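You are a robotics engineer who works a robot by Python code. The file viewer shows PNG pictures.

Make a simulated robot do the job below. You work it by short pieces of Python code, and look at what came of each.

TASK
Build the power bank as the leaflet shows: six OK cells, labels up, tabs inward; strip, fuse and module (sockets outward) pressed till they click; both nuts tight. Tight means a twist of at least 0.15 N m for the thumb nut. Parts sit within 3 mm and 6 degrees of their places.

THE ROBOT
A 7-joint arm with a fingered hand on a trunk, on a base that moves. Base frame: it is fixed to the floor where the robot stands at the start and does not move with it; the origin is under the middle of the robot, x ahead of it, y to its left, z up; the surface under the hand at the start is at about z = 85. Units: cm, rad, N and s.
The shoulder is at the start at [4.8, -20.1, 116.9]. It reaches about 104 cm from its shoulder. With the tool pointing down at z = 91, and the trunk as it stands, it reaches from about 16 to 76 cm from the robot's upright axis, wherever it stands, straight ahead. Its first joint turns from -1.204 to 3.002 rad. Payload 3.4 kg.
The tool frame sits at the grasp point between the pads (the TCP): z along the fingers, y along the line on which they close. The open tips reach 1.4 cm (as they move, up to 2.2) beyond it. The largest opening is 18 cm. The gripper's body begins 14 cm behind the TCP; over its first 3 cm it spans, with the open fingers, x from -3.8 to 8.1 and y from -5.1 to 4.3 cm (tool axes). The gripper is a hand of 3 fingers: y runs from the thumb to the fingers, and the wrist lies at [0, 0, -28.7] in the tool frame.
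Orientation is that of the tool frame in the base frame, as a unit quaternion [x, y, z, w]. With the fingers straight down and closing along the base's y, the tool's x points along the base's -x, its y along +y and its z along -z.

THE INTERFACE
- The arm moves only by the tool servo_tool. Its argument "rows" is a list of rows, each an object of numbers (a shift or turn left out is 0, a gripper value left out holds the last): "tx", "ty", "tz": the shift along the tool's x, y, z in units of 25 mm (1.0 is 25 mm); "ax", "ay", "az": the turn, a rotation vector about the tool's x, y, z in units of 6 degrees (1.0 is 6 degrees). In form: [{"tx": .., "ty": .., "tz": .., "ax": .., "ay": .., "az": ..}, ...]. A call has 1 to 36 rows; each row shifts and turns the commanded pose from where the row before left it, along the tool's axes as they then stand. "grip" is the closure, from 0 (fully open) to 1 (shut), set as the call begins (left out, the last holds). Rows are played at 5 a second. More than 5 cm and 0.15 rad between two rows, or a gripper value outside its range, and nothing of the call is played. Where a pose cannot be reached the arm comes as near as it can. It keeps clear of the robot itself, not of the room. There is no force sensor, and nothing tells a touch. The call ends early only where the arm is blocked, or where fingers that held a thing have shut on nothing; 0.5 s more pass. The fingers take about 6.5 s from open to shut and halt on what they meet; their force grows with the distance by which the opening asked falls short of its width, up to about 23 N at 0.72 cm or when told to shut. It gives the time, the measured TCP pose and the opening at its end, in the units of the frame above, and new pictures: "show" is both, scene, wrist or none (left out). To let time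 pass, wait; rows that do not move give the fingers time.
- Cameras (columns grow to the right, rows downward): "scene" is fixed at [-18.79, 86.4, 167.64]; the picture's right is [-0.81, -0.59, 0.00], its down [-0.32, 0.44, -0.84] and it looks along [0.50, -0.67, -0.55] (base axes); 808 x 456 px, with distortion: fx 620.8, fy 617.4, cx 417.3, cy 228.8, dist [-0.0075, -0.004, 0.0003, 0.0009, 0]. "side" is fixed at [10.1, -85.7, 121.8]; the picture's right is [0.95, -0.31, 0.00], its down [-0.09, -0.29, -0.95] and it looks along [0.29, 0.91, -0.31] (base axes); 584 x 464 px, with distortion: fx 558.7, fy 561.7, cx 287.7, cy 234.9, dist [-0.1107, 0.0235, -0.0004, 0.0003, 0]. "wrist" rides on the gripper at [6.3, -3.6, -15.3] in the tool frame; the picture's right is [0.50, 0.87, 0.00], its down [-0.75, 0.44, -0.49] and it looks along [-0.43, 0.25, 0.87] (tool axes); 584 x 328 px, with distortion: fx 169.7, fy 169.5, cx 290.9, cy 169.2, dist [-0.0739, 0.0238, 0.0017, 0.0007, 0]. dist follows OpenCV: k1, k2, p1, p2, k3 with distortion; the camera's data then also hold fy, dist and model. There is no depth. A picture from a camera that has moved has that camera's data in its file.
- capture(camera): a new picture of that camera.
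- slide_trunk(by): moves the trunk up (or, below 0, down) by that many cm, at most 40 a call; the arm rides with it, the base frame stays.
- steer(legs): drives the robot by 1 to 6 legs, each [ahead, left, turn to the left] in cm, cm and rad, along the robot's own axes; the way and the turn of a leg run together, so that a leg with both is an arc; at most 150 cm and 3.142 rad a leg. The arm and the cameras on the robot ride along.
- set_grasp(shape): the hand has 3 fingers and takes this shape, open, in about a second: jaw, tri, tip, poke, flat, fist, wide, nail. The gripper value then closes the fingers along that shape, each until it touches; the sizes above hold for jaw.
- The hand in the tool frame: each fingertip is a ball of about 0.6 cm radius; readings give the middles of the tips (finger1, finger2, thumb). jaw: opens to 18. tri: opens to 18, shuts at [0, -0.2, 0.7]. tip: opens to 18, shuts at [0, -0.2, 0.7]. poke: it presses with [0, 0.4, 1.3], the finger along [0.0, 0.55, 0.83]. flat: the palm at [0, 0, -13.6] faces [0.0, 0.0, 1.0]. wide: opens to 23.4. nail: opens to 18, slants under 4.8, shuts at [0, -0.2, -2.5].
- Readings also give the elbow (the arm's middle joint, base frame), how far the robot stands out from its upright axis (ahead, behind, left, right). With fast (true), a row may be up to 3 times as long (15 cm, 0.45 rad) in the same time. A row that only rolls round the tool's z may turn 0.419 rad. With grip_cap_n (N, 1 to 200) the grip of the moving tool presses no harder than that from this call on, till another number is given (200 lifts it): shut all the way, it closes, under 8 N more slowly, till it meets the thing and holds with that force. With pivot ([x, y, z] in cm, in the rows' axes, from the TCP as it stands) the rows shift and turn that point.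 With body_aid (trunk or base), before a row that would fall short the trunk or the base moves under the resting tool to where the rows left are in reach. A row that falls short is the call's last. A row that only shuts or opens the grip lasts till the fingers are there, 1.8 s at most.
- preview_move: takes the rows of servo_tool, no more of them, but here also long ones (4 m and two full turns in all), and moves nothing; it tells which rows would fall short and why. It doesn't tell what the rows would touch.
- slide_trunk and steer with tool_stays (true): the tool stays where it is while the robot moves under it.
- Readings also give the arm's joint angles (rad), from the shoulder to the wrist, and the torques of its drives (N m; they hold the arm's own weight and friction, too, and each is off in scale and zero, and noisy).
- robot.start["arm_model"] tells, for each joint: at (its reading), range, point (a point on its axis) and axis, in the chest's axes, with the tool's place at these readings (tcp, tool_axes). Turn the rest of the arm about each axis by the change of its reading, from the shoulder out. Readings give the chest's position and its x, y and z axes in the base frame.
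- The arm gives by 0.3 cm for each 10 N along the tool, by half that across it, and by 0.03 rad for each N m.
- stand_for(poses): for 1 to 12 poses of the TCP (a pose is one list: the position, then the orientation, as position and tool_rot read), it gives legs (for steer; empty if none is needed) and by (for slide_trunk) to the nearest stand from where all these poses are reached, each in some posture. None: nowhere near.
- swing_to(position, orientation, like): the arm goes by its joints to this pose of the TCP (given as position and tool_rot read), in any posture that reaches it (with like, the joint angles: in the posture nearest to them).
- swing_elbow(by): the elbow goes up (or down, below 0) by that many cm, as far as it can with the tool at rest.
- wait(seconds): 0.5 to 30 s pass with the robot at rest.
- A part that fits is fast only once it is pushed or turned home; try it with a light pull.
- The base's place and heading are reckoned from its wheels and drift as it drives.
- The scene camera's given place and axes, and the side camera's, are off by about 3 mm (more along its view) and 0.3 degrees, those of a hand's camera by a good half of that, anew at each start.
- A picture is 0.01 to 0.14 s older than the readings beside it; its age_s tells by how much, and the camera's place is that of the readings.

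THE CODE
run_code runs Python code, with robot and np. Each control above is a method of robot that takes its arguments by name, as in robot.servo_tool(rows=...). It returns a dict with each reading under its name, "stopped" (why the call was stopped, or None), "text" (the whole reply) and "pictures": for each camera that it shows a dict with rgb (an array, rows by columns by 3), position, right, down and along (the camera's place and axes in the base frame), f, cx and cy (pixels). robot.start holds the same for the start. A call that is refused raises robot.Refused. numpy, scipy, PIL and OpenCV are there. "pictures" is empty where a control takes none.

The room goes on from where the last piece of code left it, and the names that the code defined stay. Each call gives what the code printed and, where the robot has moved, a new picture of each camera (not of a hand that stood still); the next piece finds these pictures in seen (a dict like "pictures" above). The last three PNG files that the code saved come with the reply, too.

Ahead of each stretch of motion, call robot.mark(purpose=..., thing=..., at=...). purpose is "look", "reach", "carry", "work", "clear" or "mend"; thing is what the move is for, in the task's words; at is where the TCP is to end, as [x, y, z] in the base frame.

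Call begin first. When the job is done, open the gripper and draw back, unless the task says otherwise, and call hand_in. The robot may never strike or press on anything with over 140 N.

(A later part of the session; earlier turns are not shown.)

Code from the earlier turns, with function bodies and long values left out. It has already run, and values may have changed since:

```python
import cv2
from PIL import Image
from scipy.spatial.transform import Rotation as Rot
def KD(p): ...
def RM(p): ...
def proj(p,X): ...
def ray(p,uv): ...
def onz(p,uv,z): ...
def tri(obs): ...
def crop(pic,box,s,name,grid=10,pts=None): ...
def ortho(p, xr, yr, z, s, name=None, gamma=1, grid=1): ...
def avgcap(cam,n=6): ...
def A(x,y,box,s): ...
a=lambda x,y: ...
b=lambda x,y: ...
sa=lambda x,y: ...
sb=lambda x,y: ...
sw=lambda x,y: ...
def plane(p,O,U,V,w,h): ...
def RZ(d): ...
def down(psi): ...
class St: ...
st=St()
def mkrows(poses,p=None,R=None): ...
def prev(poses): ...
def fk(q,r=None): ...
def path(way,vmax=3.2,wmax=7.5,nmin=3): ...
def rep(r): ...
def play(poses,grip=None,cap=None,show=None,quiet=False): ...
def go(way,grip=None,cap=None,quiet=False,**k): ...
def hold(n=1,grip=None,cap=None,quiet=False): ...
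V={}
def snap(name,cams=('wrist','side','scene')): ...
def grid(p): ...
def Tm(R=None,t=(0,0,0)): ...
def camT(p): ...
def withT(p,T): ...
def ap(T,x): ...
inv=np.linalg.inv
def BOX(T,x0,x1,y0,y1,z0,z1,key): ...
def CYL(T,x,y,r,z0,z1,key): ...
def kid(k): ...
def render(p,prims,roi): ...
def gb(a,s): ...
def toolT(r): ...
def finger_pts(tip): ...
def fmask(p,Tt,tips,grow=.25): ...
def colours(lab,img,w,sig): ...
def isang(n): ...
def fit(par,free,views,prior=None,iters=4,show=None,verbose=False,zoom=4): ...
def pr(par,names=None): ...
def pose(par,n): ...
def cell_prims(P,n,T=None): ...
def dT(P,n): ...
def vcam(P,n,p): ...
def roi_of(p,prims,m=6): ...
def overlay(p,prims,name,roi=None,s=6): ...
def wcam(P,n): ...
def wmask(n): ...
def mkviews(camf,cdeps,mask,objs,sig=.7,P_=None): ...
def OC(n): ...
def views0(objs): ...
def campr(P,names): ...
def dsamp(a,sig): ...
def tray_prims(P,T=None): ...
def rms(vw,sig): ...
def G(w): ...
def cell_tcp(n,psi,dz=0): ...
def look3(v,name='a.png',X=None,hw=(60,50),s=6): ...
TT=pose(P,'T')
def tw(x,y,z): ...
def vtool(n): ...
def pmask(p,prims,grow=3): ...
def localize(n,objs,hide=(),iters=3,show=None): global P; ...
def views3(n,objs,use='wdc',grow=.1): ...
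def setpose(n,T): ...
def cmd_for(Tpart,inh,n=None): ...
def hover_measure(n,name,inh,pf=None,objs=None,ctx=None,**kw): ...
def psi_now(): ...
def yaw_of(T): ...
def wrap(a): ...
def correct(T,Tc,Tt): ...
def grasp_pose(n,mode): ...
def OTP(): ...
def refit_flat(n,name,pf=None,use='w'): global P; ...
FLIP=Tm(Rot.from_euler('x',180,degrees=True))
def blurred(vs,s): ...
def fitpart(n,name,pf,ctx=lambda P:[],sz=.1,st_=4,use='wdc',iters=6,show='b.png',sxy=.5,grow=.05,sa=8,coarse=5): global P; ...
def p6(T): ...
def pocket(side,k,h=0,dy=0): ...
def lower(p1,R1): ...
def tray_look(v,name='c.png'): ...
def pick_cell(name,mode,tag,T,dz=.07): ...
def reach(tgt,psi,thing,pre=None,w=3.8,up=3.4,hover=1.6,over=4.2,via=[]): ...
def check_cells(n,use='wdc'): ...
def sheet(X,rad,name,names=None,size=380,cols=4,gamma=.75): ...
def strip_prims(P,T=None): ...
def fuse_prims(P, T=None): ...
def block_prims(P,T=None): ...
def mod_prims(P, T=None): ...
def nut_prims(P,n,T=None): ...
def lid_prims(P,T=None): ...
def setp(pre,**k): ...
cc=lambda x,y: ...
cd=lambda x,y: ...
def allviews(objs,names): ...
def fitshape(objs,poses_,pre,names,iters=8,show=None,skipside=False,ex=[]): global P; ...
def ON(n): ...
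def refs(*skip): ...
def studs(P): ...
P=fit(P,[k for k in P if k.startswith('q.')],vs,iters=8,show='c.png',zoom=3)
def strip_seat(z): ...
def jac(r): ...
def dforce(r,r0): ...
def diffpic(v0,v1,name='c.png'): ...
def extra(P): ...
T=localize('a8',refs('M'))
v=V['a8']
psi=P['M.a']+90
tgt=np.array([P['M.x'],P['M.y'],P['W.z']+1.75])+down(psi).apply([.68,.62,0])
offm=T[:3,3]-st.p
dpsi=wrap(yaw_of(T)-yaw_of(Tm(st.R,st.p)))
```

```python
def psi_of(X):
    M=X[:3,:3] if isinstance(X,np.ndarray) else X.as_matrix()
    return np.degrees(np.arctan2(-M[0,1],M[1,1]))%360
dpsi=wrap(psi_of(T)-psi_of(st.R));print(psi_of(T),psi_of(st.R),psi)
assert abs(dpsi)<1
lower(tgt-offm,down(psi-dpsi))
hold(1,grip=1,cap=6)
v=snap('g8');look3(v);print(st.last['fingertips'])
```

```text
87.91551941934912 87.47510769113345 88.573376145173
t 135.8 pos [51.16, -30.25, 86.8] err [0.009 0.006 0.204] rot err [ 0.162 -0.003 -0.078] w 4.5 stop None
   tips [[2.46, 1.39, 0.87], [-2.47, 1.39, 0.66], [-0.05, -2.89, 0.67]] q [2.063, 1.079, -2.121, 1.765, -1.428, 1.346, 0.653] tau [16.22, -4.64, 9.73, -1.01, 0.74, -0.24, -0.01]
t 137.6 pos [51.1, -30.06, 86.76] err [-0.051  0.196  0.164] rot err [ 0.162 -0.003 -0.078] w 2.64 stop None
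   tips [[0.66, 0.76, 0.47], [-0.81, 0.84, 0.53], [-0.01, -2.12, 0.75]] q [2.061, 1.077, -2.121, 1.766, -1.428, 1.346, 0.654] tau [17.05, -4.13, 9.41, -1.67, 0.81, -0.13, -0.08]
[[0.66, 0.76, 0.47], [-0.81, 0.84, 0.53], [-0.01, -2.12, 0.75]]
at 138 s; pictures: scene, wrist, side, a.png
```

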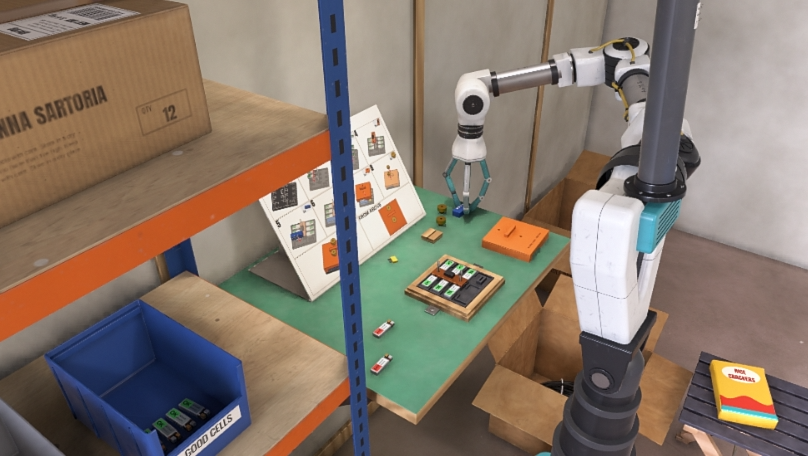

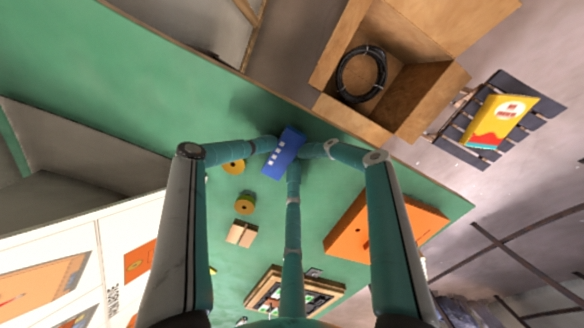

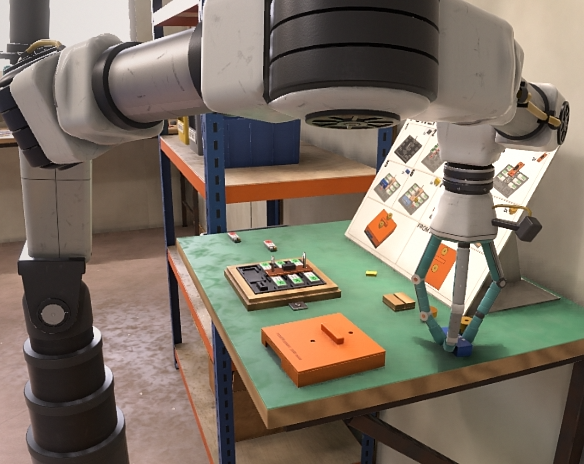

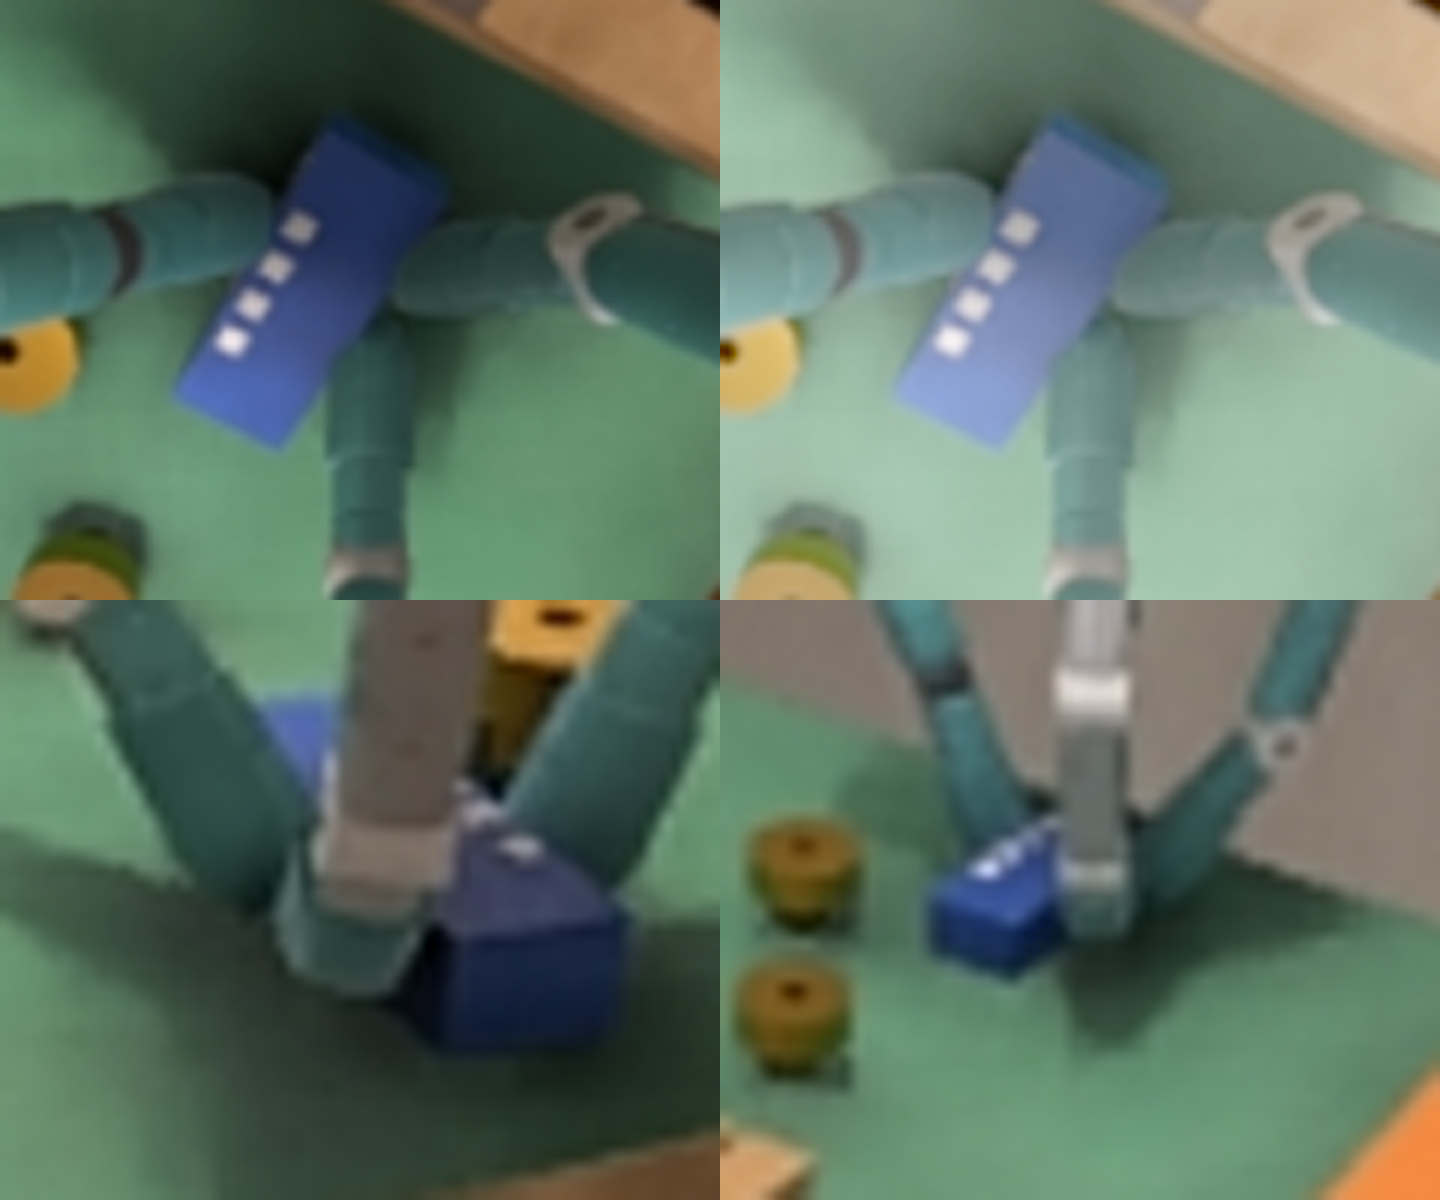

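```python
for k in ('z','rx','ry'): P.setdefault('M.'+k, P['W.z'] if k=='z' else 0.)
T=localize('g8',refs('M'),mod_prims(P))
Tc=fitpart('g8','M',mod_prims)
inh=inv(T)@Tc;print(p6(inh@FLIP))
```

```text
g8.x=-0.234(0.012)  g8.y=0.149(0.018)  g8.z=-0.015(0.020)  g8.rx=0.140(0.046)  g8.ry=0.117(0.060)  g8.rz=0.104(0.049)
tool [ 51.004 -30.239  86.682] minus cmd [-0.147  0.017  0.086]
M.x=51.743(0.029)  M.y=-29.634(0.024)  M.z=85.033(0.030)  M.a=-1.789(0.420)  M.rx=-0.088(0.670)  M.ry=-1.078(1.130)
xyz [-0.621 -0.723  1.651] yaw -89.9 roll,pitch [-0.2  1.1]
at 138 s; pictures: b.png
```

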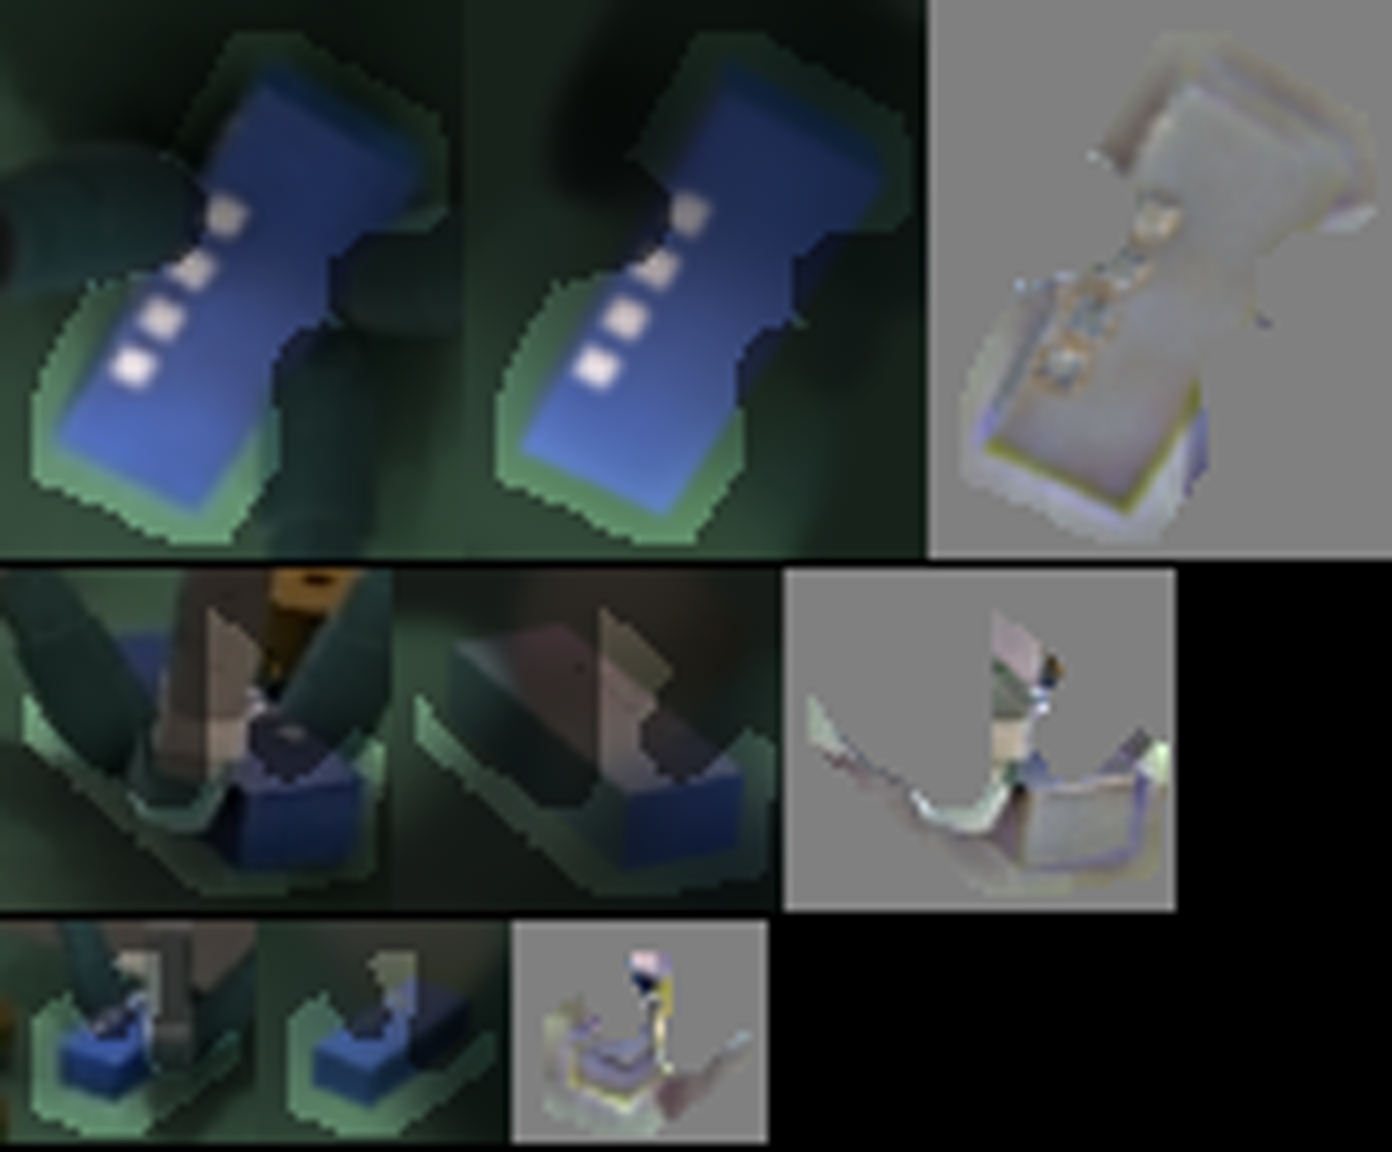

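```python
v=V['g8']
crop(v['side'],(400,270,520,365),12,'a.png')
crop(v['scene'],(435,160,505,225),16,'b.png')
crop(v['wrist'],(225,115,350,215),11,'c.png')
```

```text
at 138 s; pictures: a.png, b.png, c.png
```

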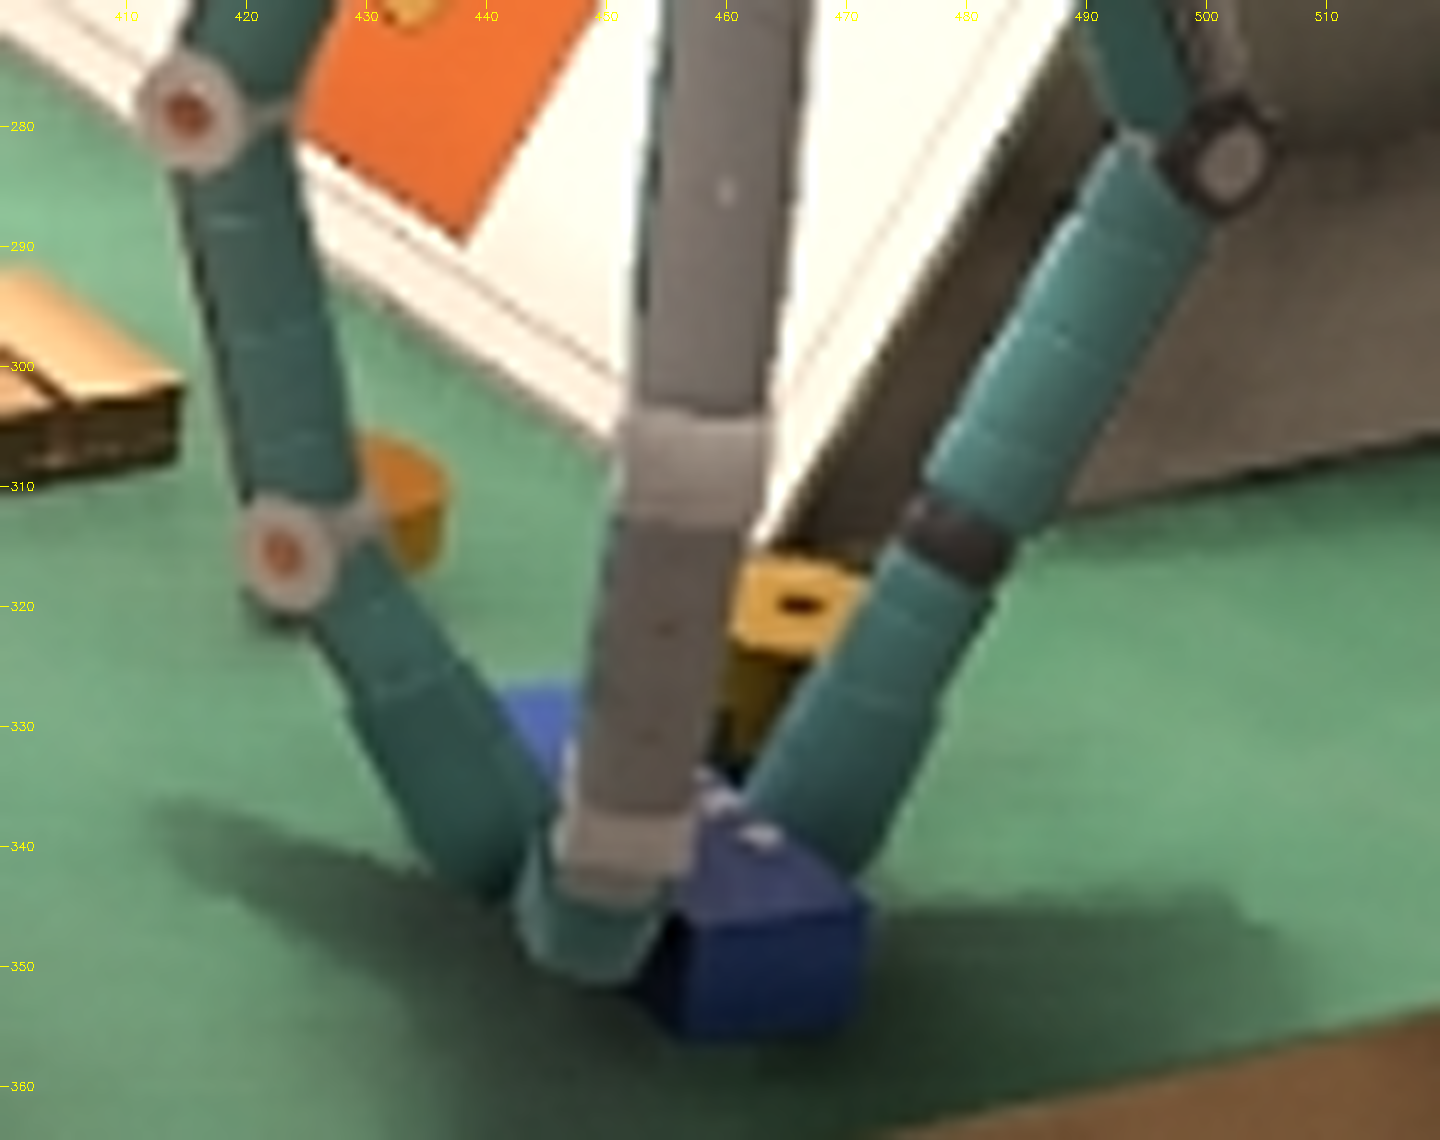

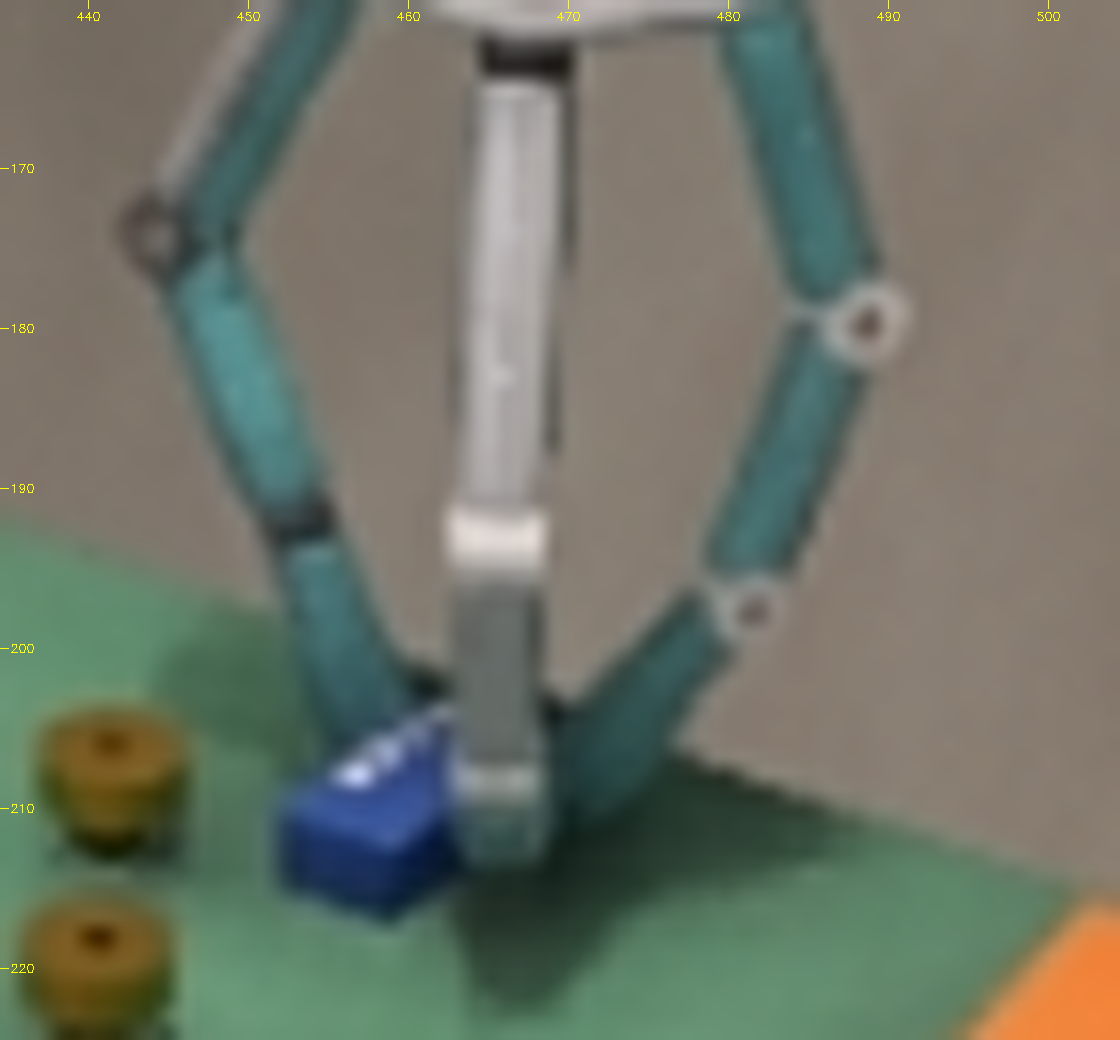

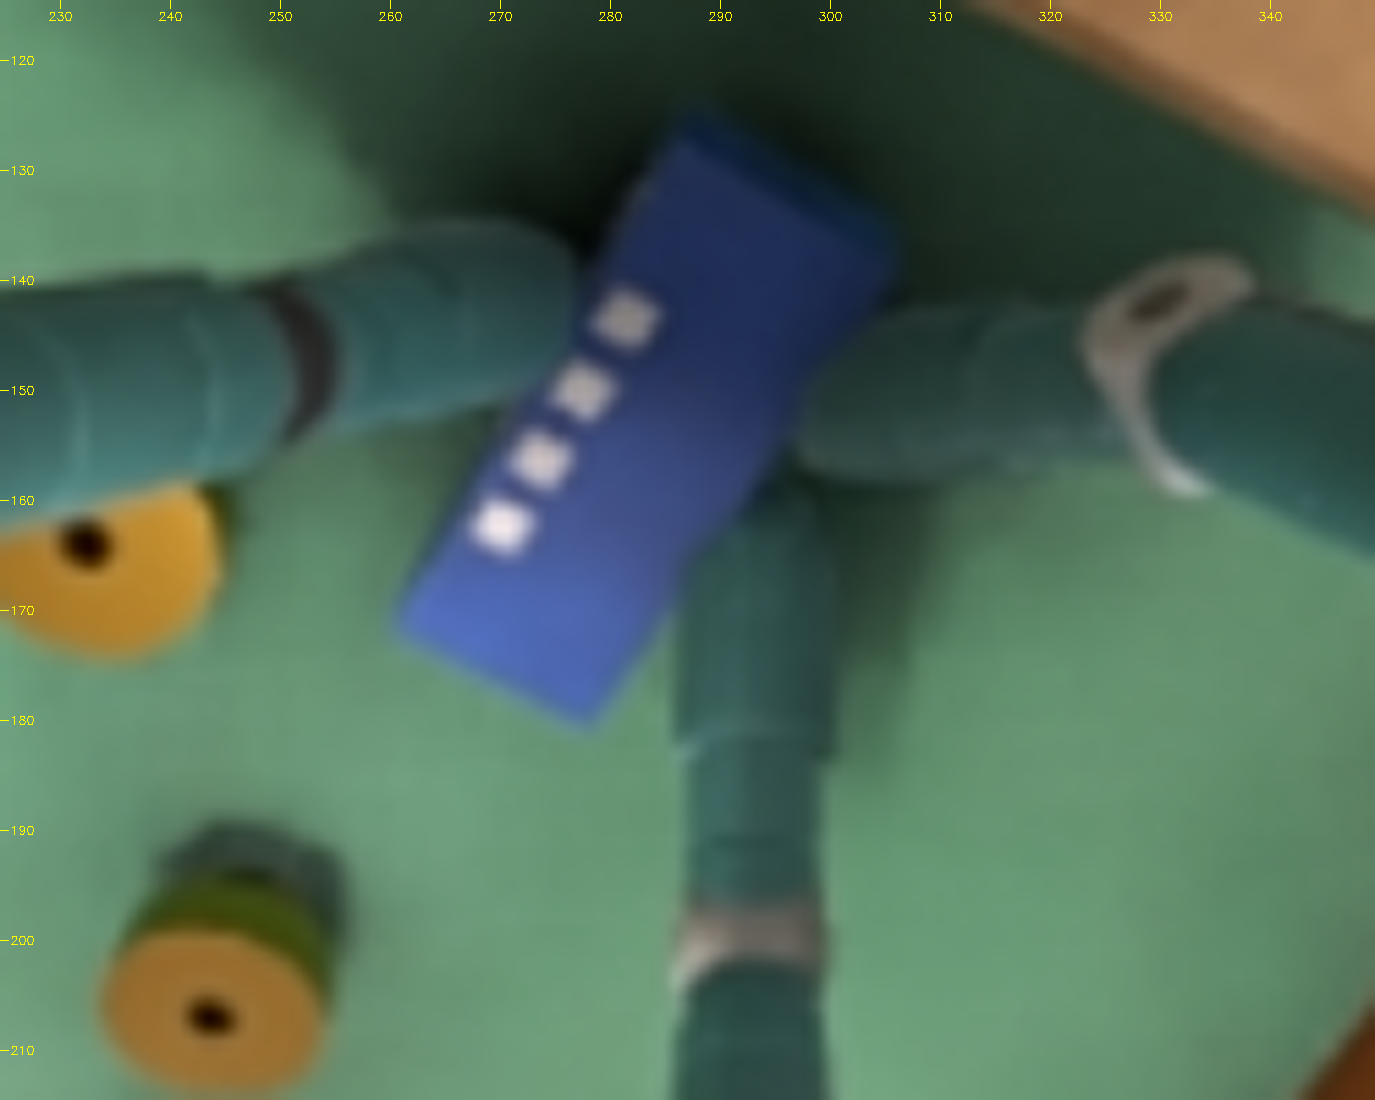

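```python
MS=TT@Tm(RZ(180),[-4.19,1.80,1.612])
cams=lambda n:(wcam(P,n),vcam(P,'sd',V[n]['side']),vcam(P,'sc',V[n]['scene']))
w_,d_,c_=cams('g8')
for nm,o in dict(f2=[(w_,(292.8,200.3)),(d_,(426.5,314.3))],f2b=[(w_,(292.8,200.3)),(d_,(426.5,314.3)),(c_,(465.5,208))],f1=[(w_,(332,149)),(d_,(452,340)),(c_,(480.5,197.5))],th=[(w_,(250,147.5)),(d_,(479.5,314.5)),(c_,(453,192))]).items():
    X,e=tri(o);Xt=ap(inv(T),X);print(nm,Xt,e,'tray',ap(inv(TT)@MS@inv(Tc),X))
for t in st.last['fingertips']: print('tip in tray',ap(inv(TT)@MS@inv(inh),t))
X=Tc@inv(MS)
pp=[(q[0],X@q[1],*q[2:]) for q in studs(P)+strip_prims(P)+cell_prims(P,'B')[:1]]
o=[overlay(w_,pp,None,(250,130,340,220),8),overlay(d_,pp,None,(400,280,490,370),8)]
Image.fromarray(np.hstack(o)).save('a.png');overlay(c_,pp,'b.png',(440,185,500,235),16);
```

```text
f2 [-3.157  2.003 -2.219] [array([-0. , -0.4]), array([-0.2, -0.2])] tray [-1.536 -0.712  5.546]
f2b [-3.297  2.061 -2.024] [array([-0.3, -0.5]), array([-1.2,  0.7]), array([-0.3, -0.6])] tray [-1.474 -0.853  5.353]
f1 [ 3.317  2.188 -1.847] [array([ 1. , -2.8]), array([-1.4, -1.4]), array([-0.4,  0.2])] tray [-1.359  5.761  5.15 ]
th [ 0.181 -3.989 -2.812] [array([-1.5, -1.1]), array([-1.,  0.]), array([ 0.2, -0.1])] tray [-7.546  2.612  6.006]
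tip in tray [-2.734  3.09   2.816]
tip in tray [-2.649  1.62   2.764]
tip in tray [-5.606  2.411  2.482]
at 138 s; pictures: a.png, b.png
```

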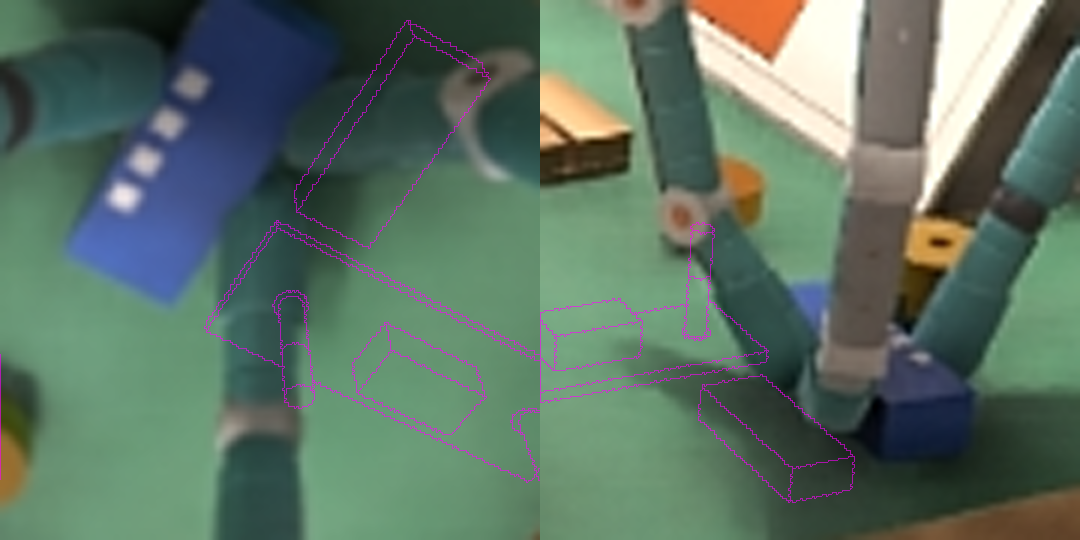

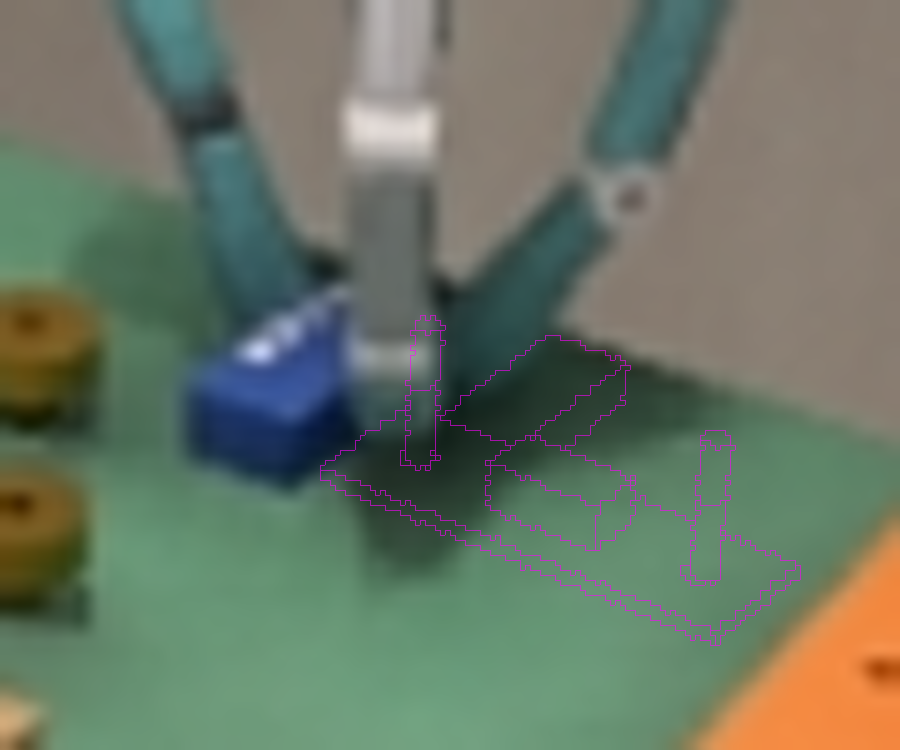

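```python
def RY(a): return Rot.from_euler('y',a,degrees=True)
def RX(a): return Rot.from_euler('x',a,degrees=True)
def mod_target(h,tilt,dx=0,dy=0):  # near bottom edge h over the floor; top leans toward the robot
    pv=Tm(None,[-5.29,1.8,1.612]);return TT@Tm(None,[dx,dy,h])@pv@Tm(RY(-tilt),[0,0,0])@inv(pv)@inv(TT)@MS
def PR(X): return X[:3,3].copy(),Rot.from_matrix(X[:3,:3])
def correct6(T,Tc,Tt):
    D=Tt@inv(Tc);N=D@T;d=N[:3,3]-T[:3,3];R=Rot.from_matrix(D[:3,:3]);print('correction',d,np.degrees(R.as_rotvec()));return st.p+d,R*st.R
inh_M=inh
p1,R1=PR(mod_target(1.35,4)@inv(inh));print(p1,psi_of(R1),R1.apply([0,0,-1]))
off=np.array([-.04,.05,.22]);p1=p1-off
a_=st.p+[0,0,3.5];b_=np.r_[p1[:2],93.8];ps=psi_of(st.R)
way=[(a_,st.R),(np.r_[(a_*.7+b_*.3)[:2],94],down(ps+55)),(np.r_[(a_*.35+b_*.65)[:2],94.6],down(ps+120)),(b_,R1),(p1,R1)]
pp=path(way,vmax=1.9,wmax=7.5);print(len(pp));print(prev(pp)['text'])
robot.mark(purpose='carry',thing='module',at=np.round(PR(mod_target(.25,4)@inv(inh))[0],2).tolist())
play(pp);v=snap('h8');look3(v);print(st.last['fingertips'])
```

```text
[32.256  0.035 89.669] 271.35333788911066 [-0.09   0.002  0.996]
32
every row is in reach
fingertips at the last pose, as now bent (base frame): [[33.1, 0.7, 89.2], [33.1, -0.9, 89.2], [30.1, 0.0, 88.7]]
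t 144.5 pos [32.31, 0.0, 89.68] err [0.014 0.015 0.231] rot err [-0.038  0.193 -0.208] w 2.58 stop None
   tips [[0.66, 0.76, 0.47], [-0.79, 0.76, 0.45], [0.02, -2.28, 0.74]] q [1.983, 0.407, -1.806, 2.239, -1.492, 1.337, -1.363] tau [17.59, 0.94, 8.11, -2.25, 0.62, -0.25, 0.0]
[[0.66, 0.76, 0.47], [-0.79, 0.76, 0.45], [0.02, -2.28, 0.74]]
at 144 s; pictures: scene, wrist, side, a.png
```

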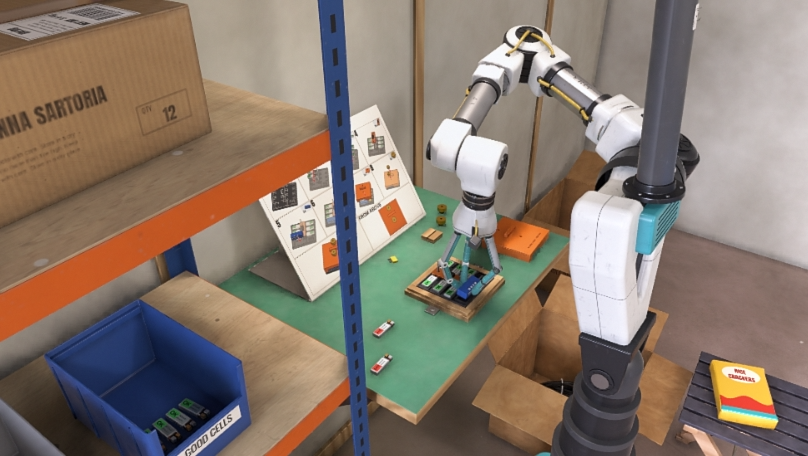

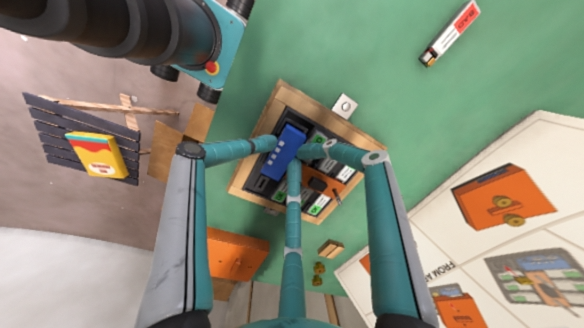

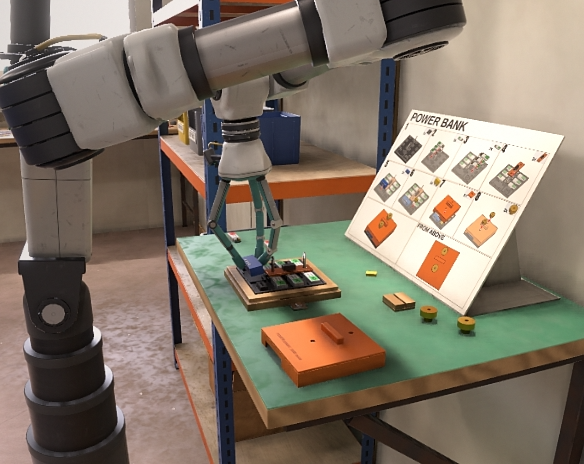

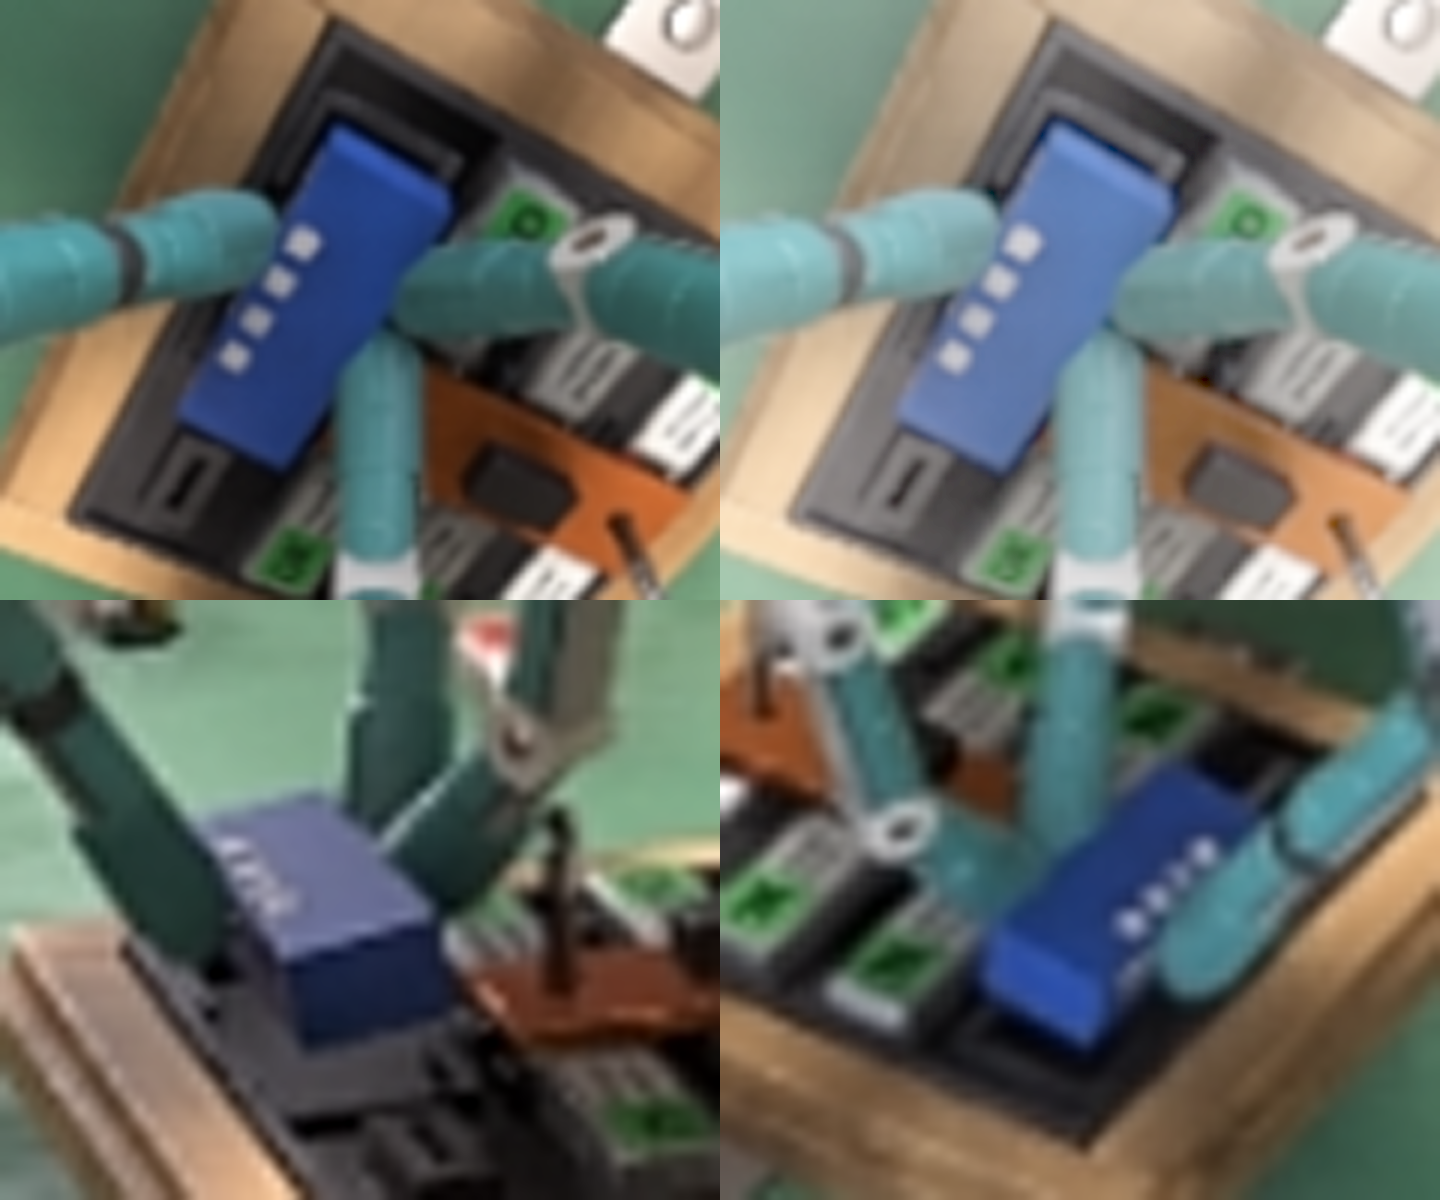

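```python
ctxT=lambda P:OTP()[0](P)
T,Tc,inh=hover_measure('h8','M',inh_M,pf=mod_prims,objs=refs('M'),ctx=ctxT,st_=5)
w_,d_,c_=cams('h8')
a_=crop(d_,(232,245,282,290),18,'a.png',grid=0);b_=crop(c_,(445,266,495,311),18,'a.png',grid=0)
Image.fromarray((255*(np.hstack([a_,b_])/255.)**.6).astype(np.uint8)).save('a.png')
print(list(V.keys()))
```

```text
h8.x=-0.092(0.006)  h8.y=-0.022(0.008)  h8.z=-0.045(0.011)  h8.rx=-0.263(0.028)  h8.ry=-0.054(0.047)  h8.rz=0.049(0.023)
tool [32.279  0.051 89.568] minus cmd [-0.017  0.066  0.118]
M.x=31.685(0.016)  M.y=-0.572(0.014)  M.z=87.861(0.020)  M.a=180.719(0.297)  M.rx=-0.182(0.437)  M.ry=4.860(0.720)
in hand xyz [-0.593 -0.758  1.652] yaw -89.3 roll,pitch [-0.7  0.2]
in tray xyz [-4.206  1.834  2.937] yaw 179.5 roll,pitch [-0.2  4.9]
['s0', 'v1', 'v2', 'g1', 'h1', 'p1', 'r1', 'a2', 'g2', 'h2', 'p2', 'r2', 'r2b', 'a3', 'g3', 'h3', 'p3', 'r3', 'a4', 'g4', 'h4', 'p4', 'r4', 'a5', 'g5', 'h5', 'p5', 'r5', 'm5', 'a6', 'g6', 'h6', 'p6', 'r6', 'a7', 'g7', 'g7b', 'l7', 'h7', 'p7', 's7', 'pr7', 'pu7', 'pu7b', 'r7', 'a8', 'g8', 'h8']
at 144 s; pictures: b.png, a.png
```

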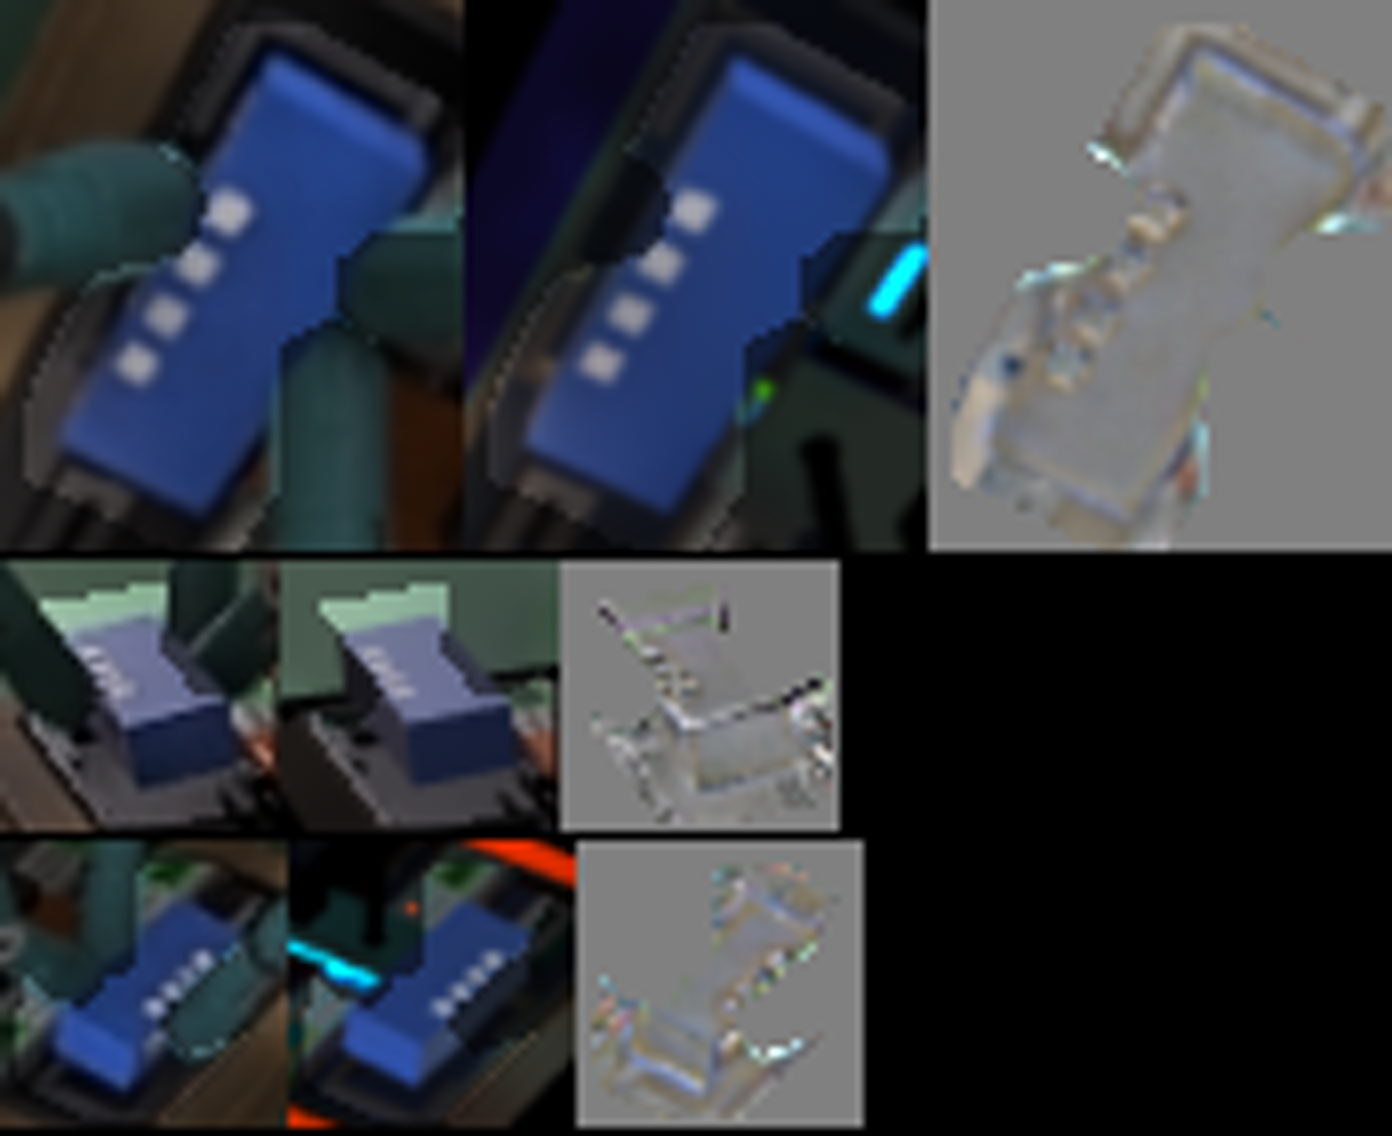

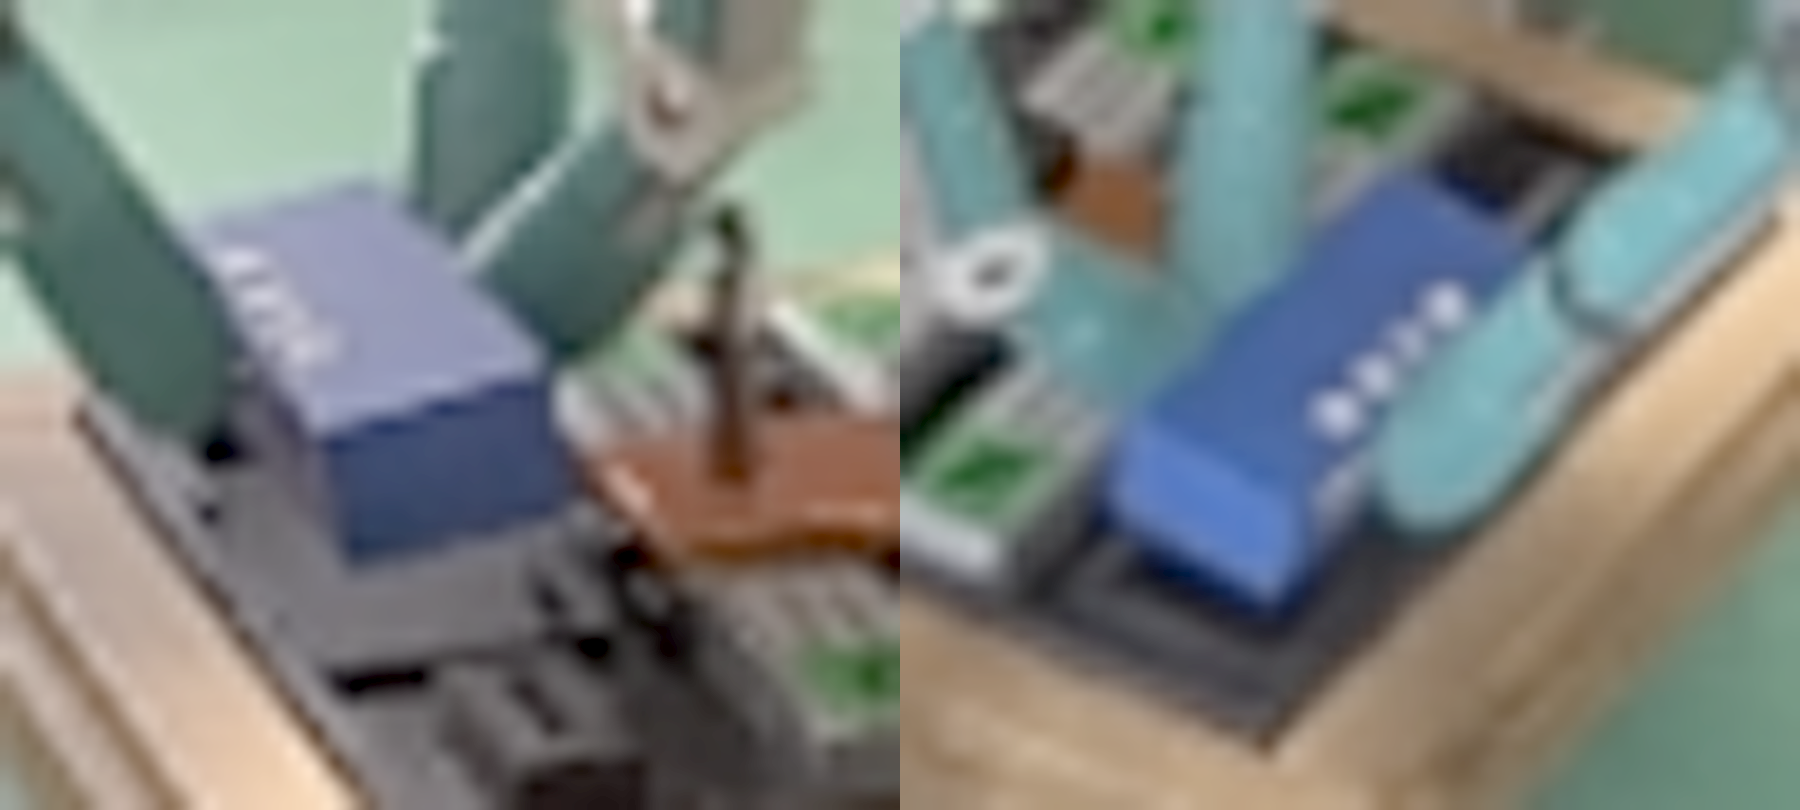

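```python
inh_M=inh
p1,R1=correct6(T,Tc,mod_target(.18,3.8,dx=.02))
r0=st.last;r=lower(p1,R1);print(100*dforce(r,r0))
v=snap('p8');look3(v)
T,Tc,inh=hover_measure('p8','M',inh_M,pf=mod_prims,objs=refs('M'),ctx=ctxT,st_=5)
```

```text
correction [ 0.06  -0.023 -1.085] [-0.199  1.057  0.479]
t 145.7 pos [32.41, 0.01, 88.69] err [0.054 0.047 0.326] rot err [-0.27  -0.3   -0.299] w 2.59 stop None
   tips [[0.66, 0.76, 0.47], [-0.79, 0.76, 0.45], [0.02, -2.28, 0.74]] q [1.963, 0.401, -1.82, 2.229, -1.503, 1.333, -1.375] tau [17.18, 1.14, 8.16, -1.52, 0.36, -0.21, -0.12]
[ 0.251 -0.12  -1.307]
p8.x=-0.208(0.006)  p8.y=-0.016(0.007)  p8.z=-0.013(0.011)  p8.rx=-0.183(0.028)  p8.ry=-0.141(0.046)  p8.rz=0.013(0.022)
tool [32.275  0.023 88.624] minus cmd [-0.081  0.06   0.259]
M.x=31.705(0.018)  M.y=-0.663(0.018)  M.z=86.960(0.019)  M.a=180.814(0.363)  M.rx=1.728(0.487)  M.ry=5.468(0.724)
in hand xyz [-0.643 -0.716  1.624] yaw -89.2 roll,pitch [ 0.9 -1.1]
in tray xyz [-4.188  1.744  2.035] yaw 179.6 roll,pitch [1.7 5.5]
at 146 s; pictures: scene, wrist, side, a.png, b.png
```

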